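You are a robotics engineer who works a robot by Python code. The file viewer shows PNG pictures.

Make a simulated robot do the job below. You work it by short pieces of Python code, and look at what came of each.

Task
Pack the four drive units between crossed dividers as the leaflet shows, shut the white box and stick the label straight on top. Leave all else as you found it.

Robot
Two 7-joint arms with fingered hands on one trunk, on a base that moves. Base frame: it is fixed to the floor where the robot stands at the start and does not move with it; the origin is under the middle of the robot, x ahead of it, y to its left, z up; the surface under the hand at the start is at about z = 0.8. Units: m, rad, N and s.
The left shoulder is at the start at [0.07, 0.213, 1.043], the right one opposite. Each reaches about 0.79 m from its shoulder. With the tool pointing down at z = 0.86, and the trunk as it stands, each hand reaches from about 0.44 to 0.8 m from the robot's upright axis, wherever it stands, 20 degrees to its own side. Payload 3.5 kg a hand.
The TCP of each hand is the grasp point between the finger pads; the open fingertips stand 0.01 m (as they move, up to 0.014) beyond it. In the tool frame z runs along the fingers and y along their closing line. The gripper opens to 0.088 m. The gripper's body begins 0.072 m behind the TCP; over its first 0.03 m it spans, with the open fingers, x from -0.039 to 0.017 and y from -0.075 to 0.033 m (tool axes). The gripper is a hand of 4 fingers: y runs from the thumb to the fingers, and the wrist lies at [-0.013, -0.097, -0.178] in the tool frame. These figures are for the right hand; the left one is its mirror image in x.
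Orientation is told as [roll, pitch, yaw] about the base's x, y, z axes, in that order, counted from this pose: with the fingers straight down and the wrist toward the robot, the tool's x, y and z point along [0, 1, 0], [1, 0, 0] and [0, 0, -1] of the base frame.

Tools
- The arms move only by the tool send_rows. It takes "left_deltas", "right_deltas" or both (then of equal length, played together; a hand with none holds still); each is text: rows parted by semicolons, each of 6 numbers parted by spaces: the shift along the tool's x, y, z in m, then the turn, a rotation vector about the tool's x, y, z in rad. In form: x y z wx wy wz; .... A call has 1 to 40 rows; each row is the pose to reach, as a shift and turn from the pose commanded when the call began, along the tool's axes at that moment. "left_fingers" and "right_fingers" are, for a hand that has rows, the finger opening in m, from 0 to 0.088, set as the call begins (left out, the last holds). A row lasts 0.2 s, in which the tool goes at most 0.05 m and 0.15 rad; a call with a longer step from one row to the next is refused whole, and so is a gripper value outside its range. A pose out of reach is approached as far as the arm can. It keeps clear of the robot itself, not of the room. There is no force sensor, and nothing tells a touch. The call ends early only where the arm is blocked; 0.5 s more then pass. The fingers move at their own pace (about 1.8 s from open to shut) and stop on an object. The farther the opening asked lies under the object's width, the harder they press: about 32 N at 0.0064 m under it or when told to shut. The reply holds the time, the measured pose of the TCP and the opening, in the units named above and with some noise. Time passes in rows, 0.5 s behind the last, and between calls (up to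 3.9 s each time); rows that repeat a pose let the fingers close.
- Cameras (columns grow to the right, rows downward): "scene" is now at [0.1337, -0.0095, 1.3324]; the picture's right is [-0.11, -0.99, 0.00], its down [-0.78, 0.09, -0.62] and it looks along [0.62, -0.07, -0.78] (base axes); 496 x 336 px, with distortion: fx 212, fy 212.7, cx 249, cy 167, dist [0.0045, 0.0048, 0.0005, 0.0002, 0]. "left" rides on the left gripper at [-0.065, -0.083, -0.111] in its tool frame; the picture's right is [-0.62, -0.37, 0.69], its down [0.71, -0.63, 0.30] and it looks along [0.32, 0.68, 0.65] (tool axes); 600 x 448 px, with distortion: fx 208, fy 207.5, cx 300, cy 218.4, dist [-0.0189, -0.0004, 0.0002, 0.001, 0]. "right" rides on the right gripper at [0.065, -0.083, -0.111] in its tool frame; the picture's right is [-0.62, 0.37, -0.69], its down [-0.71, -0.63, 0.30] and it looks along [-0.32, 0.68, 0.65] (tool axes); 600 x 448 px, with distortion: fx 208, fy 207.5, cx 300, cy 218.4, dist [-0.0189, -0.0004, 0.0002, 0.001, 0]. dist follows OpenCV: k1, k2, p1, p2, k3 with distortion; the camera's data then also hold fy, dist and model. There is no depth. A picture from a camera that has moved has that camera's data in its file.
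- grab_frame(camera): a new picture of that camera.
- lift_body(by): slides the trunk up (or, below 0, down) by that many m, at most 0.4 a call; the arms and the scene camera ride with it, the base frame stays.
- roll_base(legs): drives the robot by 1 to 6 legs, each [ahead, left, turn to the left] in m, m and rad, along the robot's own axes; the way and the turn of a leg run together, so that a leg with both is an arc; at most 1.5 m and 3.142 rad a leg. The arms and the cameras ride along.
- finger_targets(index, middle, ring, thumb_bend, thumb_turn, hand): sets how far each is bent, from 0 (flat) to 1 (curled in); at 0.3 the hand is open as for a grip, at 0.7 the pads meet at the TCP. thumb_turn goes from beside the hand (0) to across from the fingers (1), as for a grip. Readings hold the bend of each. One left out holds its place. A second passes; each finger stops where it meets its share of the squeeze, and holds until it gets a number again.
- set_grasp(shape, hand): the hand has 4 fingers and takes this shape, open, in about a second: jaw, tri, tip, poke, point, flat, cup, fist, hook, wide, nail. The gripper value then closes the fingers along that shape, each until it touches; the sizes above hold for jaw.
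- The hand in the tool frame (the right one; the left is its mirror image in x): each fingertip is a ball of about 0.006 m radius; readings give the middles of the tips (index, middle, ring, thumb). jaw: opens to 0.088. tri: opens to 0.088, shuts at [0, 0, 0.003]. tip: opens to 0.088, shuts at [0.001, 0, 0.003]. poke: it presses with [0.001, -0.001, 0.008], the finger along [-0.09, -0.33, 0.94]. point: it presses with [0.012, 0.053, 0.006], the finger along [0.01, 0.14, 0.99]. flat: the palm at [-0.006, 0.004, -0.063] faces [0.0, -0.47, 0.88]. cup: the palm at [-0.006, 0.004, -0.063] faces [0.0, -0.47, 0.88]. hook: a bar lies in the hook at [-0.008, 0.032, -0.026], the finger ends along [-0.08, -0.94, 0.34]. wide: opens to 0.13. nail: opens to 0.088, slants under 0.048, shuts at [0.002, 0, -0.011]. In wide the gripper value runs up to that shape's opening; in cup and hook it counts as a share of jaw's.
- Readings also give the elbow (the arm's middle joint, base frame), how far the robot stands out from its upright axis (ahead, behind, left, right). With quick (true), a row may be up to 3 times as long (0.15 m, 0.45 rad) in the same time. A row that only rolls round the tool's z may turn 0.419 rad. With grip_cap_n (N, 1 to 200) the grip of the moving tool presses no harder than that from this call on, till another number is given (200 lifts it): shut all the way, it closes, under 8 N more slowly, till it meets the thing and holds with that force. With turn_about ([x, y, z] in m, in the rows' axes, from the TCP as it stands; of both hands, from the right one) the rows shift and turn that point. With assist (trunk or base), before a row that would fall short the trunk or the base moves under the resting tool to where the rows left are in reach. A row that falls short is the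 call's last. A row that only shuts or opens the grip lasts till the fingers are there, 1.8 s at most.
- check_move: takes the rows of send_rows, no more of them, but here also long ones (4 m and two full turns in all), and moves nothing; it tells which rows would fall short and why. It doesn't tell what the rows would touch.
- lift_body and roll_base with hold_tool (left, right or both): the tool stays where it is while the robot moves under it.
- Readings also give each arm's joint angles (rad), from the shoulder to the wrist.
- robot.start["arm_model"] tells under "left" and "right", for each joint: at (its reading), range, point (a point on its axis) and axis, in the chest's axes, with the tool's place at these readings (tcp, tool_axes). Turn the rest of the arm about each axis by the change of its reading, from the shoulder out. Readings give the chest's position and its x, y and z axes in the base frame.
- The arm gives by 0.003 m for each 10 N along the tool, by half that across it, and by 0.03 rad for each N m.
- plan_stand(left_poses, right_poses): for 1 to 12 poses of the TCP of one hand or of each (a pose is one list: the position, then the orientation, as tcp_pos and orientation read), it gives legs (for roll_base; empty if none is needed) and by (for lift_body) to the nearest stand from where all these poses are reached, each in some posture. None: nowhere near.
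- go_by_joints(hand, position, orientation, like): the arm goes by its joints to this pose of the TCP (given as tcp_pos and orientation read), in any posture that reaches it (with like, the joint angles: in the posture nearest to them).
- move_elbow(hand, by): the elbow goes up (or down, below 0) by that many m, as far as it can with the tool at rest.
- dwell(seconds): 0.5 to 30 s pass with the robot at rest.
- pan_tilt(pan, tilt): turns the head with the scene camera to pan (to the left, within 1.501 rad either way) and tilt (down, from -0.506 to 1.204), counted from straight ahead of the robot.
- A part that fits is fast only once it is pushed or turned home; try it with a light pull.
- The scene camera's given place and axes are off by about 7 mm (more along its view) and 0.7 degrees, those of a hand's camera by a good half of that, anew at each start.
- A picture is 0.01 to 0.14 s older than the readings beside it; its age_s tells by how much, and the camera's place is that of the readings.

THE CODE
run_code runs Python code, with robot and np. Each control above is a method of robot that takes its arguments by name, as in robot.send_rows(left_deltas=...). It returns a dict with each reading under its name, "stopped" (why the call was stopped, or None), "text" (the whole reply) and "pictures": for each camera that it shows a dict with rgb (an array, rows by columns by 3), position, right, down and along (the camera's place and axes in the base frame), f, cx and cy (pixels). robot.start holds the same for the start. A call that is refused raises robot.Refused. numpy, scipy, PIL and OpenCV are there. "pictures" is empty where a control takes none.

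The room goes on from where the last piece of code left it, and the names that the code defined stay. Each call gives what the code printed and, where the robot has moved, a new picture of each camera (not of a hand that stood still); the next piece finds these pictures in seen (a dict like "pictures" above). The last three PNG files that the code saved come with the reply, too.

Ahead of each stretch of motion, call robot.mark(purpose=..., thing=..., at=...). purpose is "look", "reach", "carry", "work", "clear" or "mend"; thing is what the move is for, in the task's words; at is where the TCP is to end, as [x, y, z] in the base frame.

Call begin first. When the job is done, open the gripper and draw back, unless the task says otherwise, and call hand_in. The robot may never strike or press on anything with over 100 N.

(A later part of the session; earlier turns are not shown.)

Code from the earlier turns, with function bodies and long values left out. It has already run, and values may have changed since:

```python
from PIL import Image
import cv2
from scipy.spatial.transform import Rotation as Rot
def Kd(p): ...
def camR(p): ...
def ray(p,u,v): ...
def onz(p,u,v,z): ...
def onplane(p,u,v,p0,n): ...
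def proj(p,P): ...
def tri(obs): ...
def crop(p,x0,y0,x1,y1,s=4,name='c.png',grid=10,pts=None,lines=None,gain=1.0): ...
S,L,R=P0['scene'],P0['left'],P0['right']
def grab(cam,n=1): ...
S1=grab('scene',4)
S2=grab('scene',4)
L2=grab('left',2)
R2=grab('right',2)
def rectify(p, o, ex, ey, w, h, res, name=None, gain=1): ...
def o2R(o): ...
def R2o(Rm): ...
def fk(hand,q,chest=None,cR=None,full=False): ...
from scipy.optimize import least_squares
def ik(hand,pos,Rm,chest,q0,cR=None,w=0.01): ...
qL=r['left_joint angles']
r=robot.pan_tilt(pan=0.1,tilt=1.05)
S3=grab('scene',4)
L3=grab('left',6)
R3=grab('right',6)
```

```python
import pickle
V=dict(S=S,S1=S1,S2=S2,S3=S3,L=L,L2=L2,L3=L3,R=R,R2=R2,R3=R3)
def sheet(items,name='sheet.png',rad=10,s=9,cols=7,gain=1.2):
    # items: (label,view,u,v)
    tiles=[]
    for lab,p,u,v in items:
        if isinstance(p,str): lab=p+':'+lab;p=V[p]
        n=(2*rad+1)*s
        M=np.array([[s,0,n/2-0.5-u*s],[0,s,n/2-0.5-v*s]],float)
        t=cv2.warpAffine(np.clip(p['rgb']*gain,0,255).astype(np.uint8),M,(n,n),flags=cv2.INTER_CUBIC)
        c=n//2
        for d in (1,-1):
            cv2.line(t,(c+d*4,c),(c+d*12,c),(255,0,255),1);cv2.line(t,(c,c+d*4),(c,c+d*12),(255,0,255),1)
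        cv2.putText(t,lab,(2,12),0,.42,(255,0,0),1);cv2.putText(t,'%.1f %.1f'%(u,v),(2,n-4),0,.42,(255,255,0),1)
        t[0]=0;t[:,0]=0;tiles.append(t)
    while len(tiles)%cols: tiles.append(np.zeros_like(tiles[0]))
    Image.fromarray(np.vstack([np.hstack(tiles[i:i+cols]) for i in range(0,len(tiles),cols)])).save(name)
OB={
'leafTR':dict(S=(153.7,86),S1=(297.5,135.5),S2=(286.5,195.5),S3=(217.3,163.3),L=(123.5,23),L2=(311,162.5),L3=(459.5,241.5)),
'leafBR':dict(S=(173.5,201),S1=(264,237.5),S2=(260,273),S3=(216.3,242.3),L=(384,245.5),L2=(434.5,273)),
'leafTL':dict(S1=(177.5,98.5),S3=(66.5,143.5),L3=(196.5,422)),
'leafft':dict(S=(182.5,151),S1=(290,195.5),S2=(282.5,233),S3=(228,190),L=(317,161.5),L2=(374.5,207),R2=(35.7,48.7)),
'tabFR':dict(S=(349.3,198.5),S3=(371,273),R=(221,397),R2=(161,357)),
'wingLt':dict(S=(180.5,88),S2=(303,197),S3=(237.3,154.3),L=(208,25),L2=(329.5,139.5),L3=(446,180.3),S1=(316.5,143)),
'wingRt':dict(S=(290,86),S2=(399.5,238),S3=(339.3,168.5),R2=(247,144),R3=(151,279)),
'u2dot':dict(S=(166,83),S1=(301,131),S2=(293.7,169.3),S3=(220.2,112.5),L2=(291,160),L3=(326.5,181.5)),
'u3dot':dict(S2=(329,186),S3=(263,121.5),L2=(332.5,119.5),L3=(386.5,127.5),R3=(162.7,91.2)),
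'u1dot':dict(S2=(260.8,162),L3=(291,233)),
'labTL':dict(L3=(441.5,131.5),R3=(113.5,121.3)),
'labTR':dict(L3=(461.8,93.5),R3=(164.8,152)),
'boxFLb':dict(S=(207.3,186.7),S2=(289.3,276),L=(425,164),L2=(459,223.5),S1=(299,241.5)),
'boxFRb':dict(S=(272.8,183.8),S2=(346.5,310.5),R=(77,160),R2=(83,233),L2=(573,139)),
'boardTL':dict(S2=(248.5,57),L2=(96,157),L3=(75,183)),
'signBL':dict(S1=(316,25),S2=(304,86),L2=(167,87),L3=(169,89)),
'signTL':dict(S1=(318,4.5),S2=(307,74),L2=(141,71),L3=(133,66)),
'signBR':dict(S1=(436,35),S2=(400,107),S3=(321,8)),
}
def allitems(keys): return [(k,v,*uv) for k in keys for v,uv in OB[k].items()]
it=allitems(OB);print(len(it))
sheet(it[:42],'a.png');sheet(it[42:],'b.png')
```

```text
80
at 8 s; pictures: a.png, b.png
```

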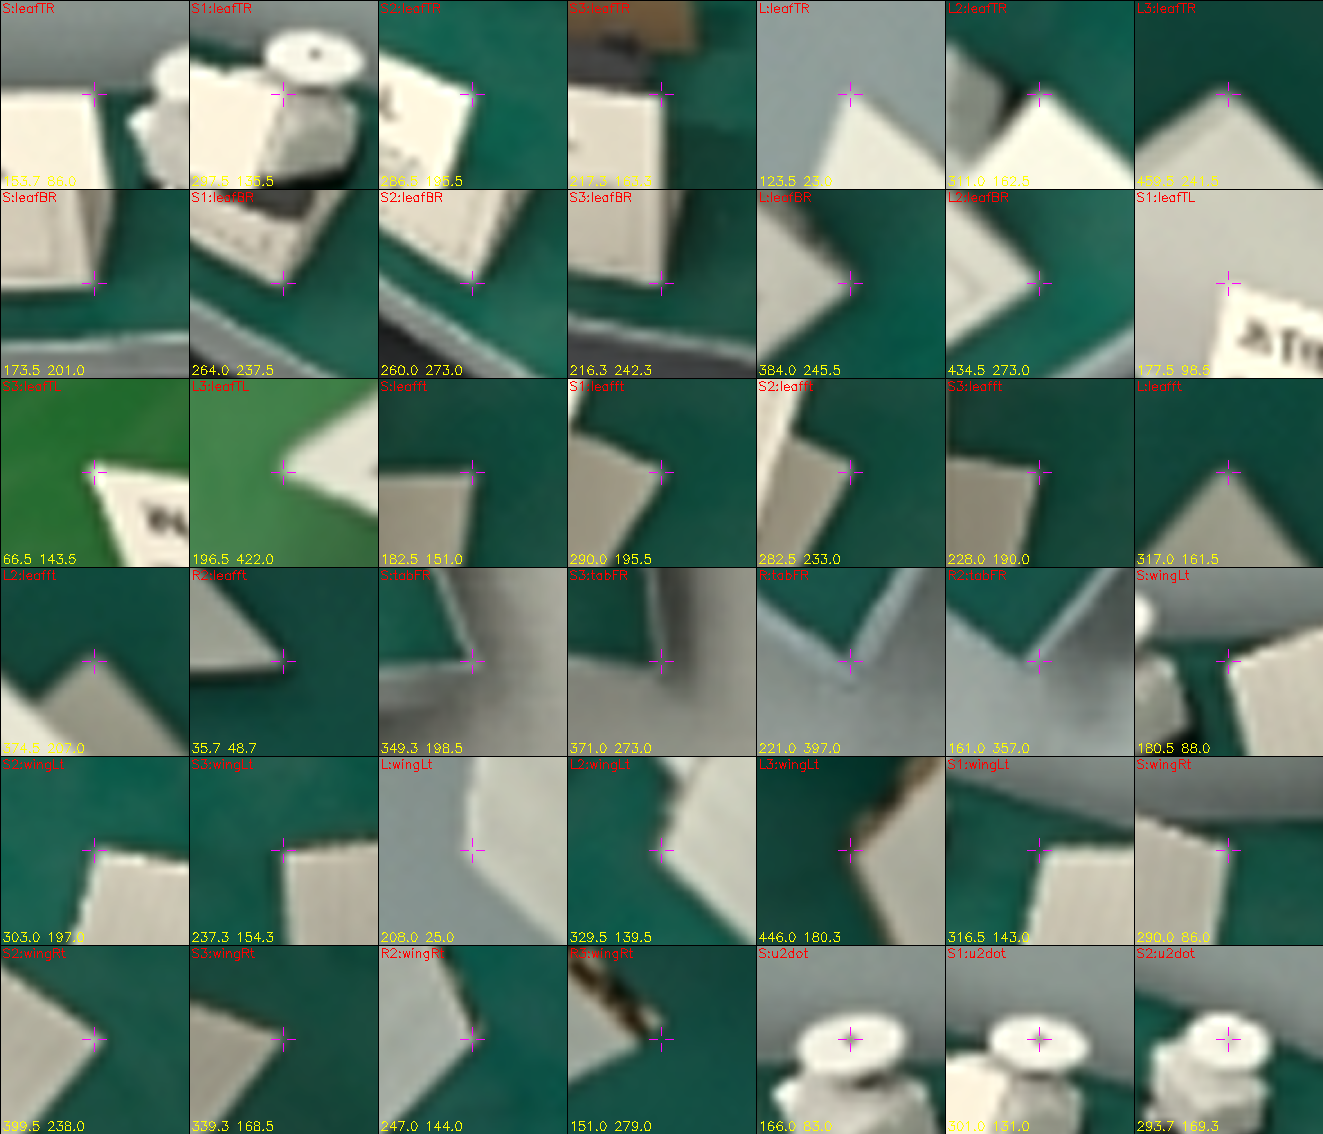

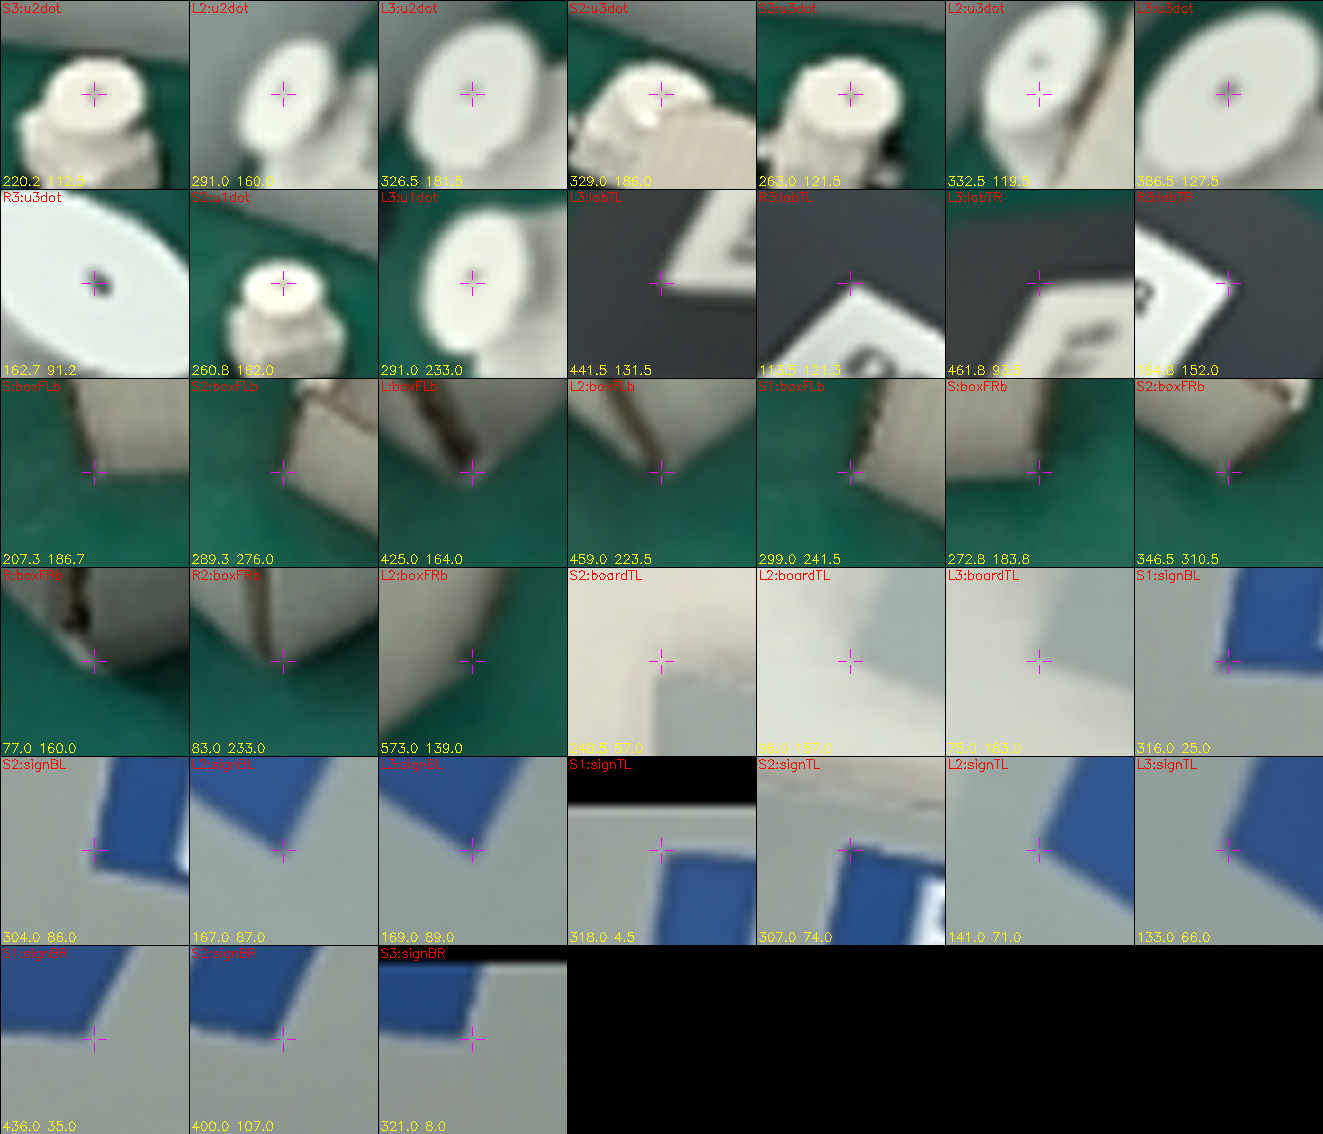

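```python
def fix(k,v,du,dv): OB[k][v]=(OB[k][v][0]+du,OB[k][v][1]+dv)
for a in [('leafTR','S',0.2,-0.3),('leafTR','S2',0.4,0),('leafTR','S3',0,-0.2),('leafTR','L',0,-0.4),('leafTR','L2',0.3,-0.6),('leafTR','L3',0.2,-0.5),
 ('leafBR','S',0,0.3),('leafBR','S1',0,0.4),('leafBR','S3',0,0.3),('leafBR','L',0.5,0),('leafTL','S3',-0.8,-1.2),('leafTL','L3',-0.5,0),
 ('leafft','S3',0,-0.3),('leafft','L',0,-0.3),('leafft','L2',0.1,-1.2),('leafft','R2',0.6,0.4),('tabFR','S3',0,0.8),('tabFR','R',0,2),('tabFR','R2',-1,1.5),
 ('wingLt','L',-0.7,1),('wingLt','L2',-0.3,0),('wingLt','S1',0.4,-0.2),('wingLt','S3',-0.2,0),('wingRt','S2',1,0),('wingRt','R2',0.5,0),('wingRt','R3',-1.5,0.2),('wingRt','S3',0.3,0),
 ('u2dot','S3',0.2,0),('u2dot','L3',-0.3,-0.3),('u3dot','L2',-0.1,-3.6),('u3dot','L3',0,-0.2),('u3dot','R3',0.5,0),('u3dot','S3',0,0.2),('u1dot','L3',0.2,-0.5),
 ('labTL','L3',-0.3,0.4),('labTR','R3',0.4,0.1),('boxFLb','S',0,0.5),('boxFLb','S1',0,0.6),('boxFLb','L',-0.5,1),('boxFLb','L2',0.3,0.5),('boxFRb','R',0.3,1),('boxFRb','R2',-0.7,0.5),('boxFRb','S',0,0.3),('boxFRb','L2',-0.3,1),
 ('boardTL','S2',-0.7,0.8),('boardTL','L3',-0.4,0.5),('signBL','S1',-0.7,0.8),('signBL','S2',-0.2,1.7),('signBL','L2',-0.2,0.5),('signBL','L3',0.2,0.6),('signTL','S1',0.5,0.3),('signTL','S2',-0.7,-0.4),('signTL','L2',-0.2,0),('signTL','L3',-0.3,0),
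 ('signBR','S1',-1.2,-0.2),('signBR','S2',-1,0.3),('signBR','S3',-0.8,-0.2)]: fix(*a)
CAL={c:np.zeros(6) for c in 'SLR'}
def adj(p,c,x=None):
    x=CAL[c] if x is None else x
    q=dict(p);Rm=camR(p);U,_,Vt=np.linalg.svd(Rm);Rm=U@Vt
    q['position']=np.array(p['position'])+Rm@x[:3]
    Rn=Rm@Rot.from_rotvec(x[3:6]).as_matrix();q['right'],q['down'],q['along']=Rn.T
    return q
def BA(OB,zfix={},sv=(0.0008,0.0015),verbose=True):
    keys=list(OB);views=sorted({v for k in keys for v in OB[k]})
    X0=np.array([tri([(adj(V[v],v[0]),*uv) for v,uv in OB[k].items()])[0] for k in keys])
    x0=np.r_[CAL['S'],CAL['L'],CAL['R'],np.zeros(6*len(views)),X0.ravel()]
    def unpack(x):
        c={k:x[6*i:6*i+6] for i,k in enumerate('SLR')}
        d={v:x[18+6*i:24+6*i] for i,v in enumerate(views)}
        return c,d,x[18+6*len(views):].reshape(-1,3)
    idx={v:[i for i,k in enumerate(keys) if v in OB[k]] for v in views}
    uvs={v:np.array([OB[keys[i]][v] for i in idx[v]]) for v in views}
    def f(x):
        c,d,X=unpack(x);res=[]
        for v in views:
            res.append((proj(adj(V[v],v[0],c[v[0]]+d[v]),X[idx[v]])-uvs[v]).ravel()/0.4)
            res.append(d[v]/np.repeat(sv,3))
        res.append(c['S']/np.array([.005,.005,.008,.009,.009,.009]))
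        for k in 'LR': res.append(c[k]/np.array([.003,.003,.004,.005,.005,.005]))
        for k,(z,s) in zfix.items(): res.append([(X[keys.index(k)][2]-z)/s])
        return np.concatenate(res)
    s=least_squares(f,x0,loss='soft_l1',f_scale=2.,x_scale=0.003)
    c,d,X=unpack(s.x)
    cov=np.linalg.inv(s.jac.T@s.jac);sd=np.sqrt(np.diag(cov))
    if verbose:
        for i,k in enumerate('SLR'): print(k,c[k],'+-',sd[6*i:6*i+6])
        for i,k in enumerate(keys):
            print(k,X[i],{v:tuple((proj(adj(V[v],v[0],c[v[0]]+d[v]),X[i])[0]-OB[k][v]).round(1).tolist()) for v in OB[k]})
    return c,d,dict(zip(keys,X))
c,dV,PT=BA(OB)
```

```text
S [ 0.0041  0.0012 -0.0005 -0.      0.0107 -0.0008] +- [0.0021 0.0022 0.0022 0.0025 0.0029 0.0023]
L [ 0.0019 -0.0006  0.0011  0.0012  0.0057 -0.0036] +- [0.0019 0.0019 0.0022 0.0029 0.0031 0.0024]
R [ 0.0014  0.0028  0.002   0.0006 -0.0046  0.0007] +- [0.0022 0.0021 0.0023 0.0035 0.0039 0.0027]
leafTR [0.6005 0.1475 1.0664] {'S': (-0.2, -0.1), 'S1': (0.3, -0.5), 'S2': (-0.1, -0.1), 'S3': (0.2, 0.6), 'L': (0.1, 0.0), 'L2': (-0.2, 0.1), 'L3': (0.1, -0.0)}
leafBR [0.4503 0.1576 0.8034] {'S': (0.1, 0.0), 'S1': (-0.4, 0.1), 'S2': (0.2, 0.1), 'S3': (0.0, -0.2), 'L': (-0.2, 0.0), 'L2': (0.3, -0.1)}
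leafTL [0.6234 0.567  1.07  ] {'S1': (-0.0, -0.2), 'S3': (-0.0, 0.3), 'L3': (-0.0, -0.1)}
leafft [0.6432 0.1467 0.8022] {'S': (0.2, -0.0), 'S1': (0.2, -0.2), 'S2': (0.4, -0.8), 'S3': (-0.1, -0.0), 'L': (-0.0, -0.0), 'L2': (0.2, 0.6), 'R2': (-0.1, 0.1)}
tabFR [ 0.4047 -0.343   0.7972] {'S': (0.2, 0.3), 'S3': (0.0, 0.3), 'R': (0.2, -0.1), 'R2': (-0.4, -0.2)}
wingLt [0.6677 0.1051 1.0163] {'S': (-0.1, 0.4), 'S2': (0.3, -0.1), 'S3': (0.3, -0.2), 'L': (-0.2, -0.1), 'L2': (0.1, 0.3), 'L3': (-0.1, -0.0), 'S1': (0.2, 0.3)}
wingRt [ 0.6501 -0.1921  1.0151] {'S': (0.2, 0.0), 'S2': (-0.2, -0.1), 'S3': (-0.3, -0.3), 'R2': (0.2, 0.2), 'R3': (-0.1, 0.0)}
u2dot [0.9724 0.2231 0.8642] {'S': (0.0, -0.0), 'S1': (-0.1, 0.1), 'S2': (-0.1, -0.0), 'S3': (-0.2, -0.2), 'L2': (0.1, -0.1), 'L3': (0.2, -0.0)}
u3dot [0.9396 0.036  0.8625] {'S2': (0.3, 0.0), 'S3': (-0.1, -0.0), 'L2': (0.2, 0.1), 'L3': (-0.2, -0.1), 'R3': (-0.1, 0.0)}
u1dot [0.9399 0.3939 0.8679] {'S2': (0.1, 0.2), 'L3': (-0.1, -0.0)}
labTL [0.8121 0.0055 0.8752] {'L3': (0.1, 0.1), 'R3': (0.1, -0.1)}
labTR [ 0.8377 -0.0671  0.8762] {'L3': (0.2, 0.2), 'R3': (0.1, -0.2)}
boxFLb [0.4914 0.065  0.7971] {'S': (-0.1, -0.1), 'S2': (-0.5, 0.2), 'L': (0.3, 0.1), 'L2': (-0.2, -0.3), 'S1': (0.0, -0.3)}
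boxFRb [ 0.479  -0.13    0.7983] {'S': (-0.6, 0.1), 'S2': (-0.0, 0.2), 'R': (-0.1, 0.1), 'R2': (0.0, 0.1), 'L2': (-0.2, -0.4)}
boardTL [1.0825 0.5514 1.3245] {'S2': (0.0, 0.1), 'L2': (0.0, 0.4), 'L3': (-0.1, -0.3)}
signBL [1.063  0.2639 1.2438] {'S1': (-0.4, -0.1), 'S2': (0.2, 0.0), 'L2': (0.1, -0.1), 'L3': (-0.0, 0.0)}
signTL [1.0618 0.2637 1.3028] {'S1': (0.0, 0.4), 'S2': (0.1, -0.1), 'L2': (0.1, -0.3), 'L3': (-0.2, 0.2)}
signBR [ 1.0399 -0.0971  1.2426] {'S1': (0.1, 0.1), 'S2': (-0.2, -0.0), 'S3': (0.1, -0.0)}
at 8 s; pictures: none, as the robot has not moved
```

```python
CAL.update(c)
def A(v): return adj(V[v],v[0],CAL[v[0]]+dV.get(v,0))
V['L3']=L3;V['R3']=R3
crop(A('L2'),370,55,600,240,6,'a.png',10)
crop(A('R2'),0,0,260,245,5,'b.png',10)
crop(A('L'),300,0,540,175,5,'c.png',10)
```

```text
at 8 s; pictures: a.png, b.png, c.png
```

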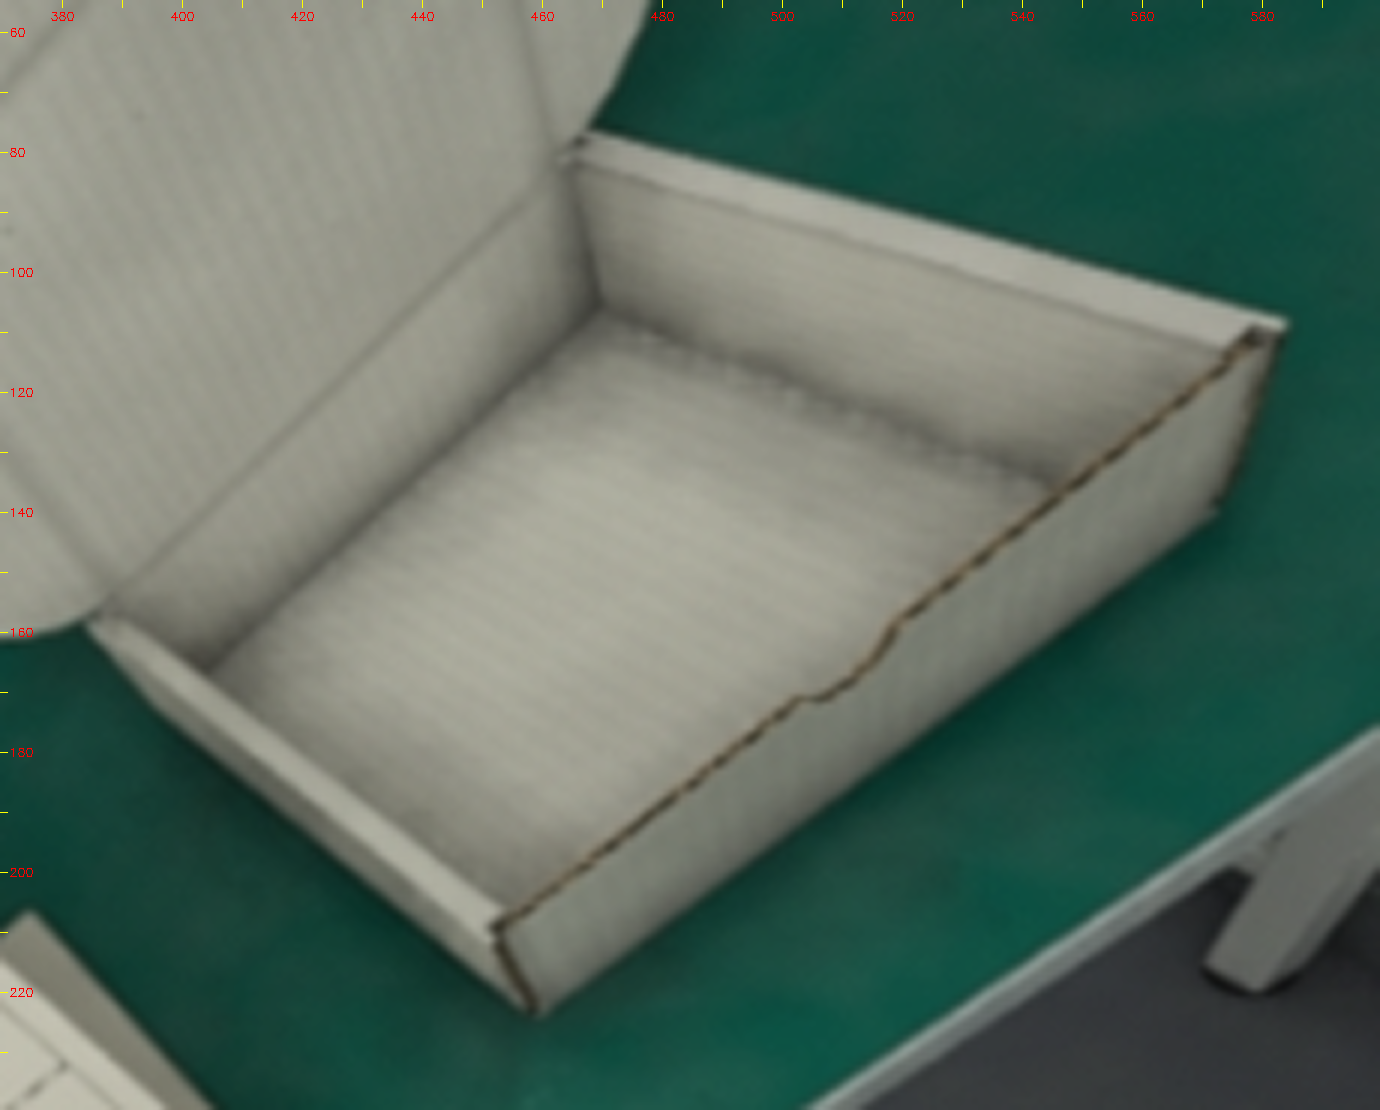

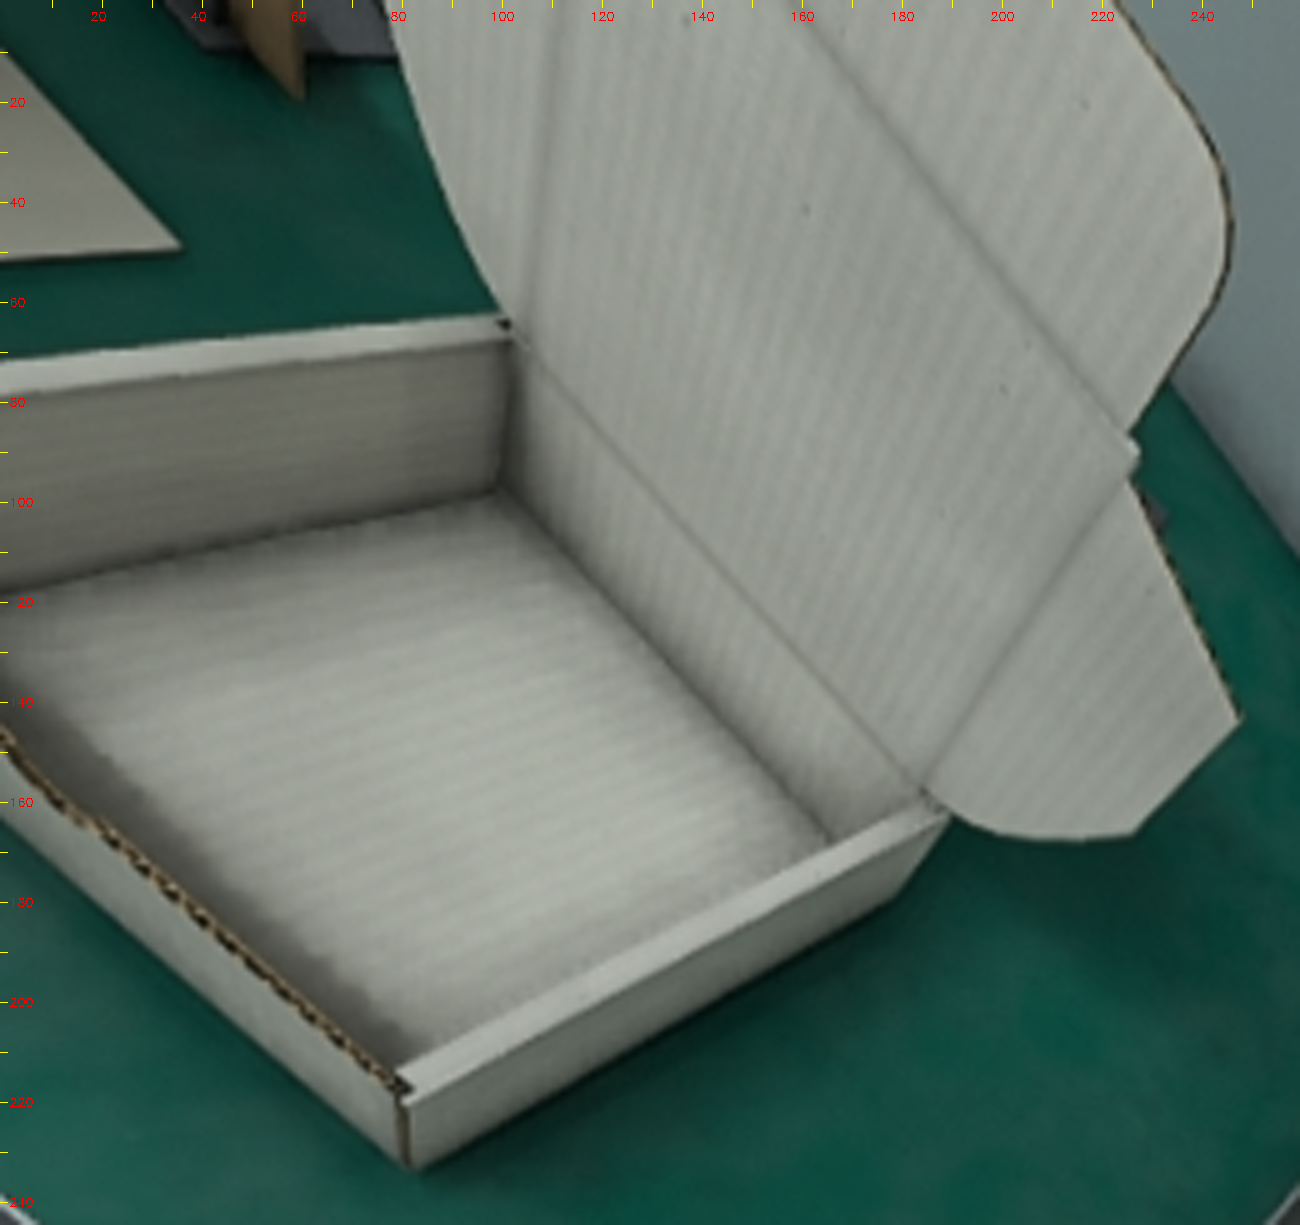

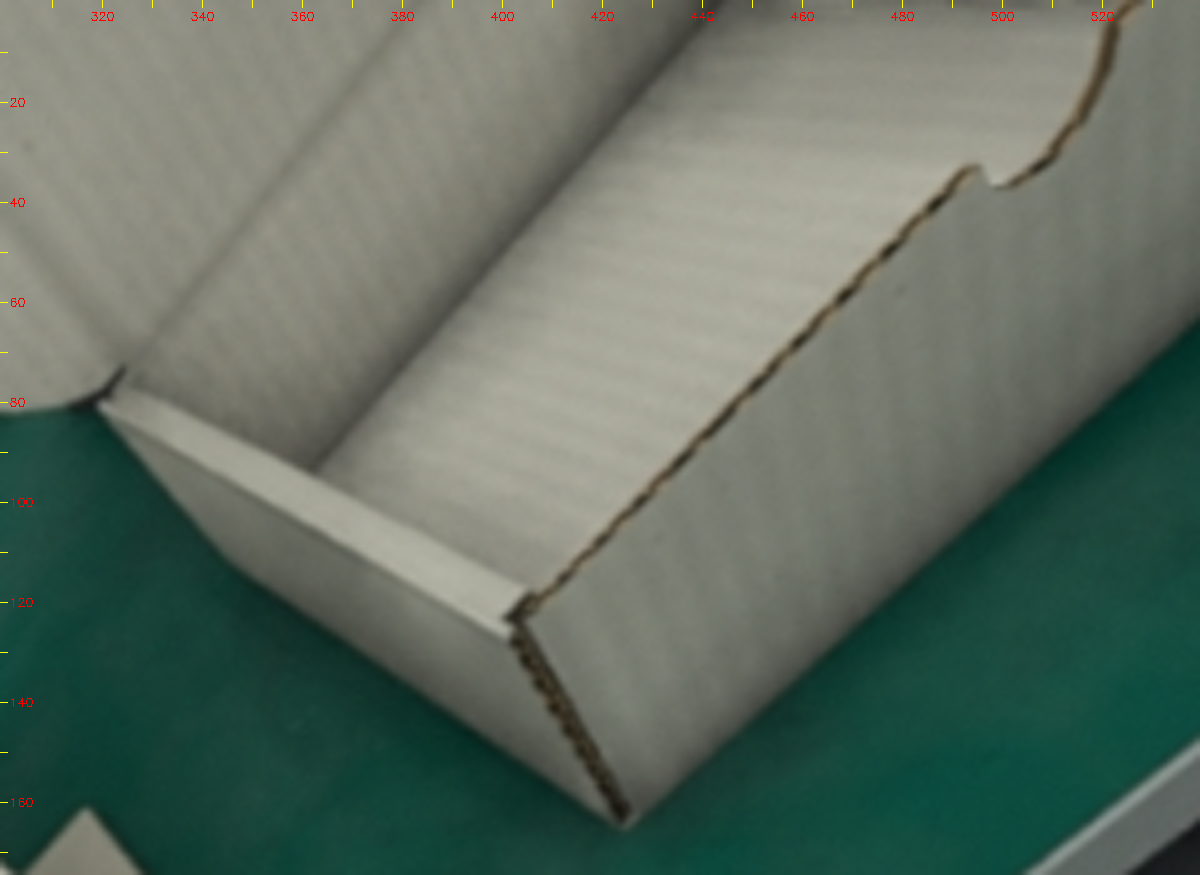

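```python
def T3(**kw): 
    X,e=tri([(A(v),*uv) for v,uv in kw.items()]);return X,e
pts=dict(
 FLto=T3(L=(400,127.3),L2=(450.7,212)),
 FRto=T3(L2=(584.3,108),R2=(82,220),R=(74,96.5)),
 BLto=T3(L=(318.7,80.3),L2=(383.8,158.5),R2=(99,62.3),L3=(495.5,199)),
 BRto=T3(L2=(467.5,76.3),R2=(189.3,163),R=(257.5,67.5)),
 BLti=T3(L=(325.5,76.5),R2=(101.5,67),L3=(504,196)),
 BRti=T3(L2=(464,81),R2=(183.5,158.7)),
 BLbo=T3(L=(345,112),L2=(396,173)),
 BRbo=T3(R=(227,109),R2=(178.3,179.5)),
 BRbi=T3(L2=(469.3,106),S3=(301,193.5),S=(263,143)),
 BLbi=T3(R2=(99.3,97.7),S3=(255,188),S=(212.5,143.5)),
 notchL=T3(L=(494,32.5),L2=(503,171)),
 lidTR=T3(R2=(225.5,86.5),S3=(320,159.7),S=(267.7,75.5)),
 lidTL=T3(L3=(506.5,109.5),S3=(260.7,151),S=(203.5,76.5)),
 wingRroot=T3(R2=(225,95),S3=(319.7,161.5),S=(268.3,78.5)),
 wingR2=T3(R2=(226,166.5),R=(337,56),S3=(330.5,179)),
 wingL2=T3(L3=(457.5,204),L2=(349,159),L=(258,73)),
 dBtr=T3(L3=(382.3,219.5),S3=(221,151.5),S=(168.5,114.5)),
 dBbr=T3(L3=(392.3,227),S3=(221.3,158.5),S=(172.5,125.3)),
 dBtl=T3(L3=(328.5,266.3),S3=(180.7,146.3)),
 dAtr=T3(L3=(401.7,241.3),S=(166,125.7)),
 dAbr=T3(L3=(411,248),S=(170,137),R2=(60,20)),
)
for k,v in pts.items(): print(k,v)
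yaw=np.arctan2(*(PT['boxFLb']-PT['boxFRb'])[[1,0]])-np.pi/2;print('yaw',yaw)
```

```text
FLto (array([0.4896, 0.067 , 0.872 ]), [0.0002, 0.0002])
FRto (array([ 0.4783, -0.1313,  0.8715]), [0.0003, 0.0004, 0.0003])
BLto (array([0.6657, 0.0574, 0.8736]), [0.0013, 0.0004, 0.0013, 0.0015])
BRto (array([ 0.6555, -0.1415,  0.8717]), [0.0005, 0.0008, 0.0008])
BLti (array([0.6619, 0.0486, 0.8721]), [0.0009, 0.0009, 0.0009])
BRti (array([ 0.6523, -0.1307,  0.8728]), [0.0007, 0.0007])
BLbo (array([0.6665, 0.0576, 0.804 ]), [0.0001, 0.0001])
BRbo (array([ 0.6562, -0.1414,  0.7989]), [0.0006, 0.0006])
BRbi (array([ 0.6555, -0.131 ,  0.7991]), [0.0016, 0.0009, 0.0015])
BLbi (array([0.6579, 0.0446, 0.8098]), [0.0013, 0.0011, 0.0017])
notchL (array([ 0.485 , -0.0207,  0.8712]), [0.0007, 0.0007])
lidTR (array([ 0.6513, -0.127 ,  1.0483]), [0.0002, 0.0004, 0.0002])
lidTL (array([0.6634, 0.0384, 1.0475]), [0.0016, 0.0014, 0.0006])
wingRroot (array([ 0.6533, -0.1301,  1.0377]), [0.0007, 0.0007, 0.0009])
wingR2 (array([ 0.6492, -0.1917,  0.9481]), [0.0005, 0.0019, 0.002])
wingL2 (array([0.6673, 0.1059, 0.9484]), [0.0004, 0.0008, 0.0005])
dBtr (array([0.7784, 0.1922, 0.8537]), [0.0006, 0.0027, 0.0022])
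dBbr (array([0.7755, 0.1929, 0.8063]), [0.0002, 0.0002, 0.0001])
dBtl (array([0.7778, 0.346 , 0.8682]), [0.0007, 0.0007])
dAtr (array([0.7179, 0.1961, 0.8534]), [0.0001, 0.0001])
dAbr (array([0.7172, 0.1969, 0.8022]), [0.001, 0.0001, 0.001])
yaw -0.06372896695592378
at 8 s; pictures: none, as the robot has not moved
```

```python
l3=A('L3');s3=A('S3');r3=A('R3')
for nm,uv,z in [('Atr',(401.7,241.3),.8535),('Atl',(340,289),.8535),('Abr',(411,248),.8035),('Abl',(353.3,291.7),.8035),('Aslot1',(367.5,268.3),.8535),('Aslot2',(371,265.3),.8535),('Aslotend',(375,269.3),.828),
   ('Btr',(382.3,219.7),.8535),('Btl',(328.7,266.3),.8535),('Bbr',(392.3,227),.8035),('Bbl',(341,269.5),.8035),('Bslot',(365,250),.8035),('Bslotend',(359.5,248),.828),
   ('rack1',(407.5,259),.803),('rack2',(363.3,292.5),.803),('rack3',(386,234),.803),('dot',(371.7,260),.803)]:
    print(nm,onz(l3,*uv,z))
crop(l3,275,105,420,260,8,'a.png',5,gain=1.1)
crop(s3,135,100,280,165,10,'b.png',5)
crop(r3,50,0,190,135,8,'c.png',5,gain=1.0)
```

```text
Atr [0.7179 0.1962 0.8535]
Atl [0.7279 0.358  0.8535]
Abr [0.7158 0.197  0.8035]
Abl [0.7244 0.3568 0.8035]
Aslot1 [0.7223 0.2811 0.8535]
Aslot2 [0.7222 0.2715 0.8535]
Aslotend [0.7211 0.277  0.828 ]
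Btr [0.7784 0.193  0.8535]
Btl [0.7866 0.3534 0.8535]
Bbr [0.7767 0.1932 0.8035]
Bbl [0.7856 0.3528 0.8035]
Bslot [0.7806 0.2741 0.8035]
Bslotend [0.7808 0.275  0.828 ]
rack1 [0.7039 0.2173 0.803 ]
rack2 [0.709  0.3375 0.803 ]
rack3 [0.7748 0.2137 0.803 ]
dot [0.7519 0.2766 0.803 ]
at 8 s; pictures: a.png, b.png, c.png
```

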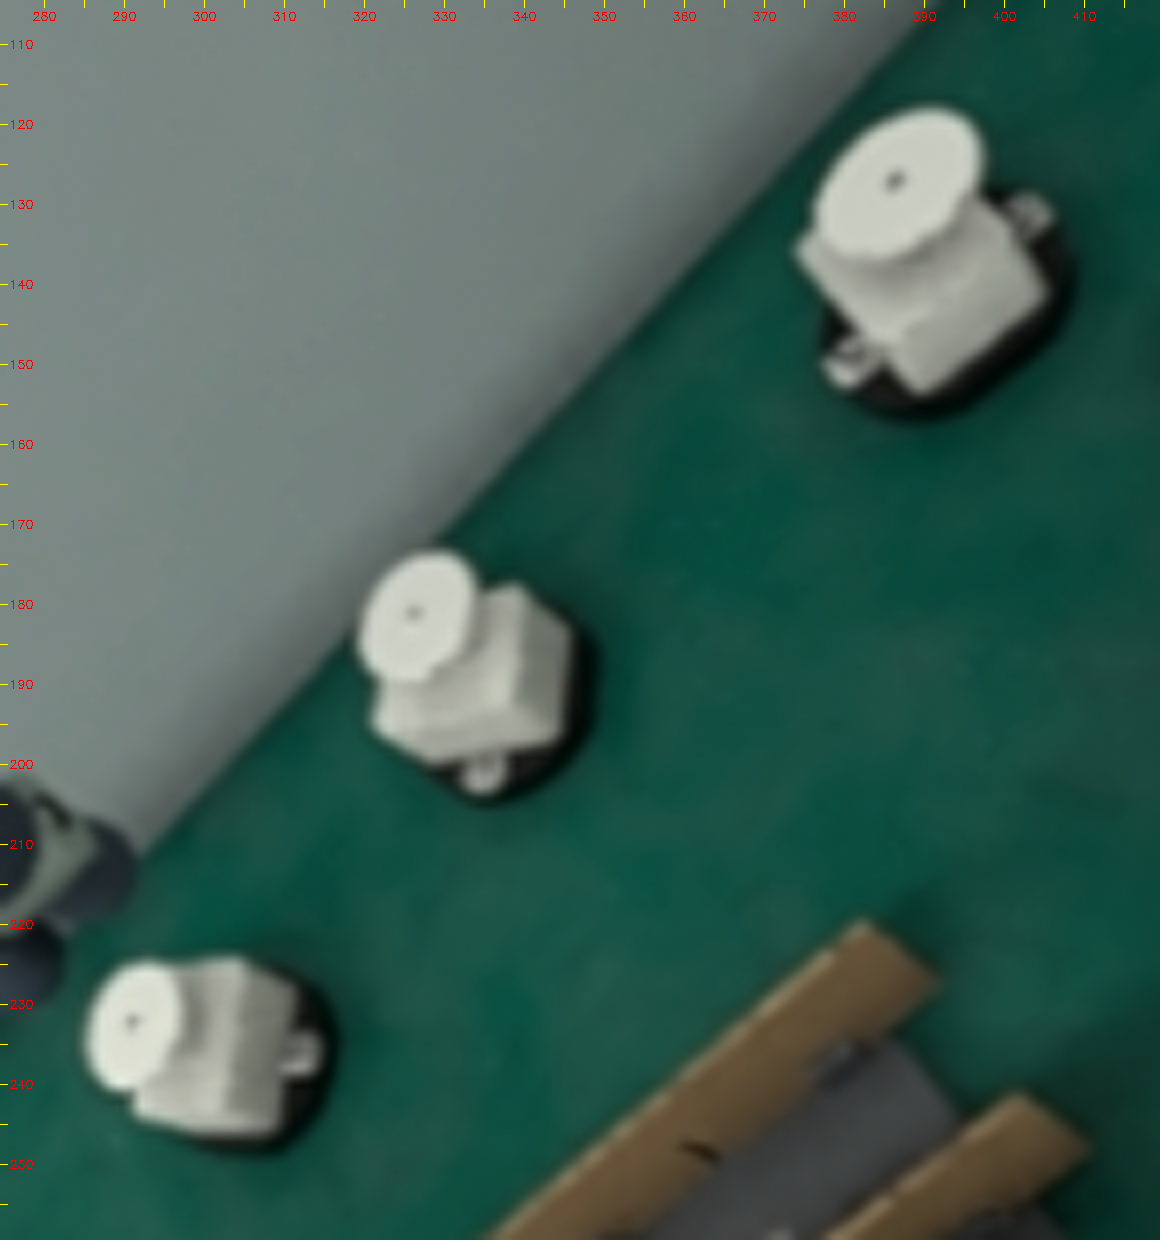

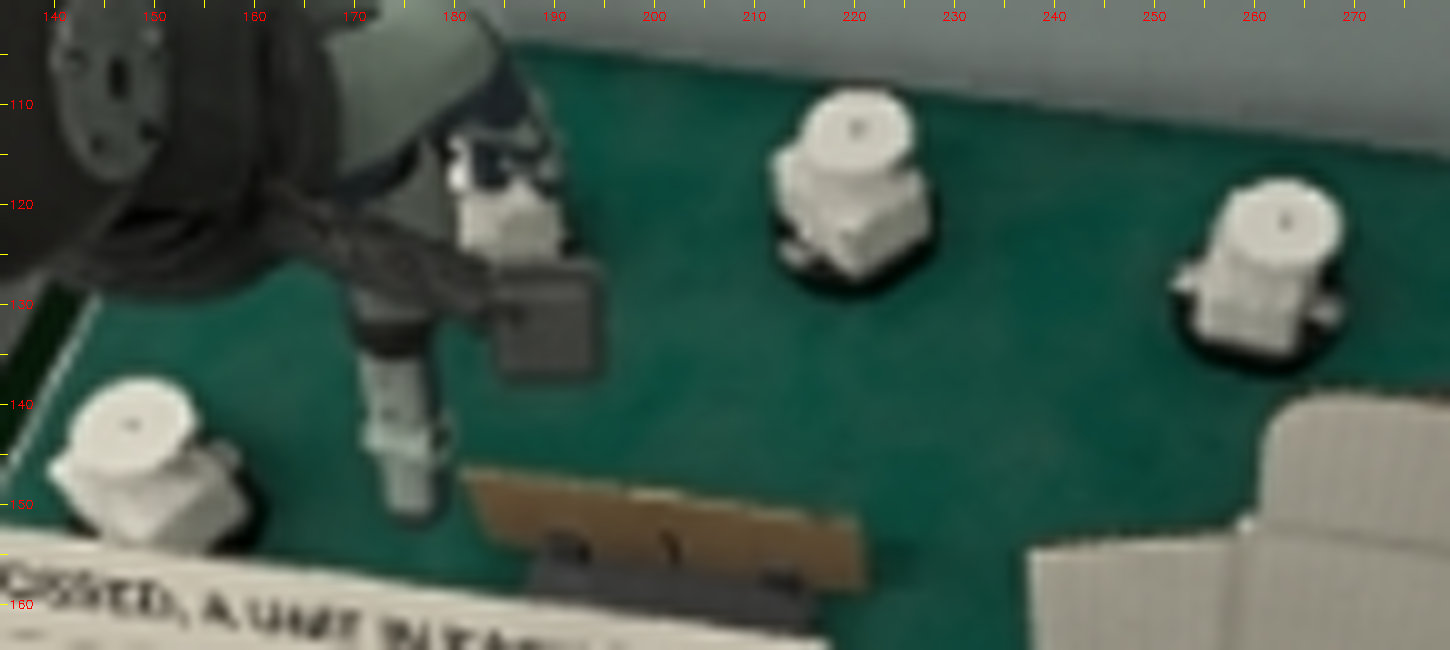

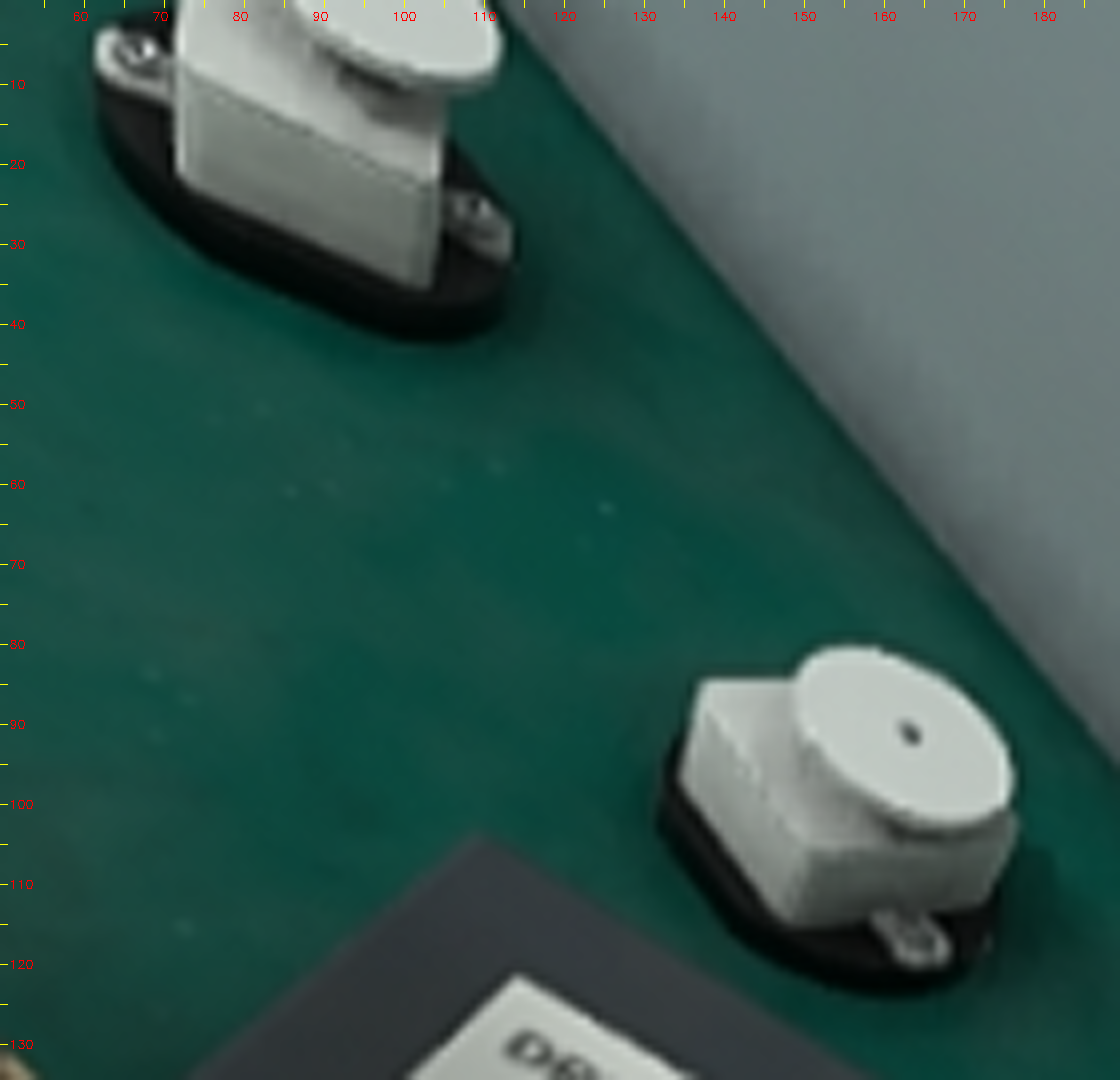

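```python
ST=r
def state(hand,st=None):
    st=st or ST
    return np.array(st[hand+'_tcp_pos']),o2R(st[hand+'_orientation'])
def chest(st=None):
    st=st or ST
    return np.array(st['chest position']),np.array(st['chest axes']).T
def sphere_overlay(p,sph,box,s,name):
    x0,y0,x1,y1=box
    im=cv2.resize(np.ascontiguousarray(p['rgb'][y0:y1,x0:x1]),None,fx=s,fy=s,interpolation=cv2.INTER_CUBIC)
    im=np.clip(im*1.4,0,255).astype(np.uint8)
    for c_,rad in sph:
        d=np.array(c_)-p['position'];n=d/np.linalg.norm(d)
        if d@p['along']<rad: continue
        a=np.cross(n,[0.3,0.2,1]);a/=np.linalg.norm(a);b=np.cross(n,a)
        t=np.linspace(0,2*np.pi,40)[:,None]
        uv=proj(p,c_+rad*(np.cos(t)*a+np.sin(t)*b))
        cv2.polylines(im,[np.round((uv-[x0,y0]+.5)*s-.5).astype(np.int32)],True,(255,0,255),1)
    Image.fromarray(im).save(name)
sph=[]
for h in('left','right'):
    ch,cR=chest();t,T,pts_,ax=fk(h,ST[h+'_joint angles'],ch,cR,True);tp,Rt=state(h);print(t-tp)
    print(h,'wrist tool',Rt.T@(pts_[5]-t),'j5',Rt.T@(pts_[4]-t),'j7',Rt.T@(pts_[6]-t),'ax7',Rt.T@ax[6])
    for f_,rad in[(0,.035),(0.15,.04),(0.3,.045),(0.5,.05),(0.7,.055)]: sph.append((pts_[5]*(1-f_)+pts_[3]*f_,rad))
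    sph.append((pts_[6],.032))
    for ft in ST[h+'_fingertips']: sph.append((tp+Rt@ft,.006))
    sph.append((tp+Rt@[0.065*(1 if h=='right' else -1),-0.083,-0.111],0.015))
sphere_overlay(A('S3'),sph,(0,10,220,170),6,'a.png');sphere_overlay(A('S3'),sph,(340,60,496,170),8,'b.png')
for yawd in (-180,180,-90,90):
  for bx in (0.2056,0.27):
    ch=np.array([bx,0.04,1.267]);q=np.array(ST['left_joint angles'])
    for y_ in np.linspace(0,yawd,7):
        q,e1,e2=ik('left',np.array([0.7225,0.277,0.845]),o2R([0,0,np.radians(y_)-0.058]),ch,q)
    print(yawd,bx,q.round(2),round(e1,4),round(e2,3),fk('left',q,ch,full=True)[2][[3,5]].round(3))
```

```text
[-0.0025  0.0003  0.0014]
left wrist tool [ 0.0127 -0.0971 -0.1776] j5 [ 0.0126 -0.1364 -0.2383] j7 [ 0.0127 -0.064  -0.1337] ax7 [ 0.0005 -0.6029 -0.7978]
[-0.0034 -0.0003  0.0016]
right wrist tool [-0.0123 -0.0973 -0.1777] j5 [-0.0127 -0.1388 -0.2369] j7 [-0.0124 -0.0642 -0.1338] ax7 [-0.0015  0.6035  0.7973]
-180 0.2056 [ 1.24  0.03 -0.02  0.2  -0.23 -1.68 -3.  ] 0.0038 0.019 [[0.543 0.264 1.146]
 [0.812 0.259 1.026]]
-180 0.27 [ 1.37  0.05 -0.33  0.54 -1.26 -1.32 -2.13] 0.0 0.0 [[0.62  0.279 1.182]
 [0.818 0.259 1.023]]
180 0.2056 [ 1.25 -0.01 -0.05  0.2   0.08 -1.68  3.  ] 0.003 0.015 [[0.544 0.253 1.146]
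 [0.813 0.259 1.025]]
180 0.27 [ 1.39 -0.03  0.29  0.6   1.21 -1.27  2.07] 0.0 0.0 [[0.623 0.235 1.189]
 [0.818 0.259 1.023]]
-90 0.2056 [ 1.44  0.32 -0.12  0.71 -1.07 -0.67 -1.22] 0.0 0.0 [[0.546 0.349 1.202]
 [0.741 0.373 1.023]]
-90 0.27 [ 1.62  0.2  -0.39  1.24 -1.09 -0.37 -1.45] 0.0 0.0 [[0.625 0.324 1.255]
 [0.741 0.373 1.023]]
90 0.2056 [ 1.56 -0.05  0.49  1.09  1.17 -0.18  1.13] 0.0 0.0 [[0.567 0.226 1.239]
 [0.704 0.181 1.023]]
90 0.27 [ 1.63  0.04  0.55  1.48  1.2  -0.03  1.37] 0.0 0.0 [[0.634 0.25  1.262]
 [0.704 0.181 1.023]]
at 8 s; pictures: a.png, b.png
```

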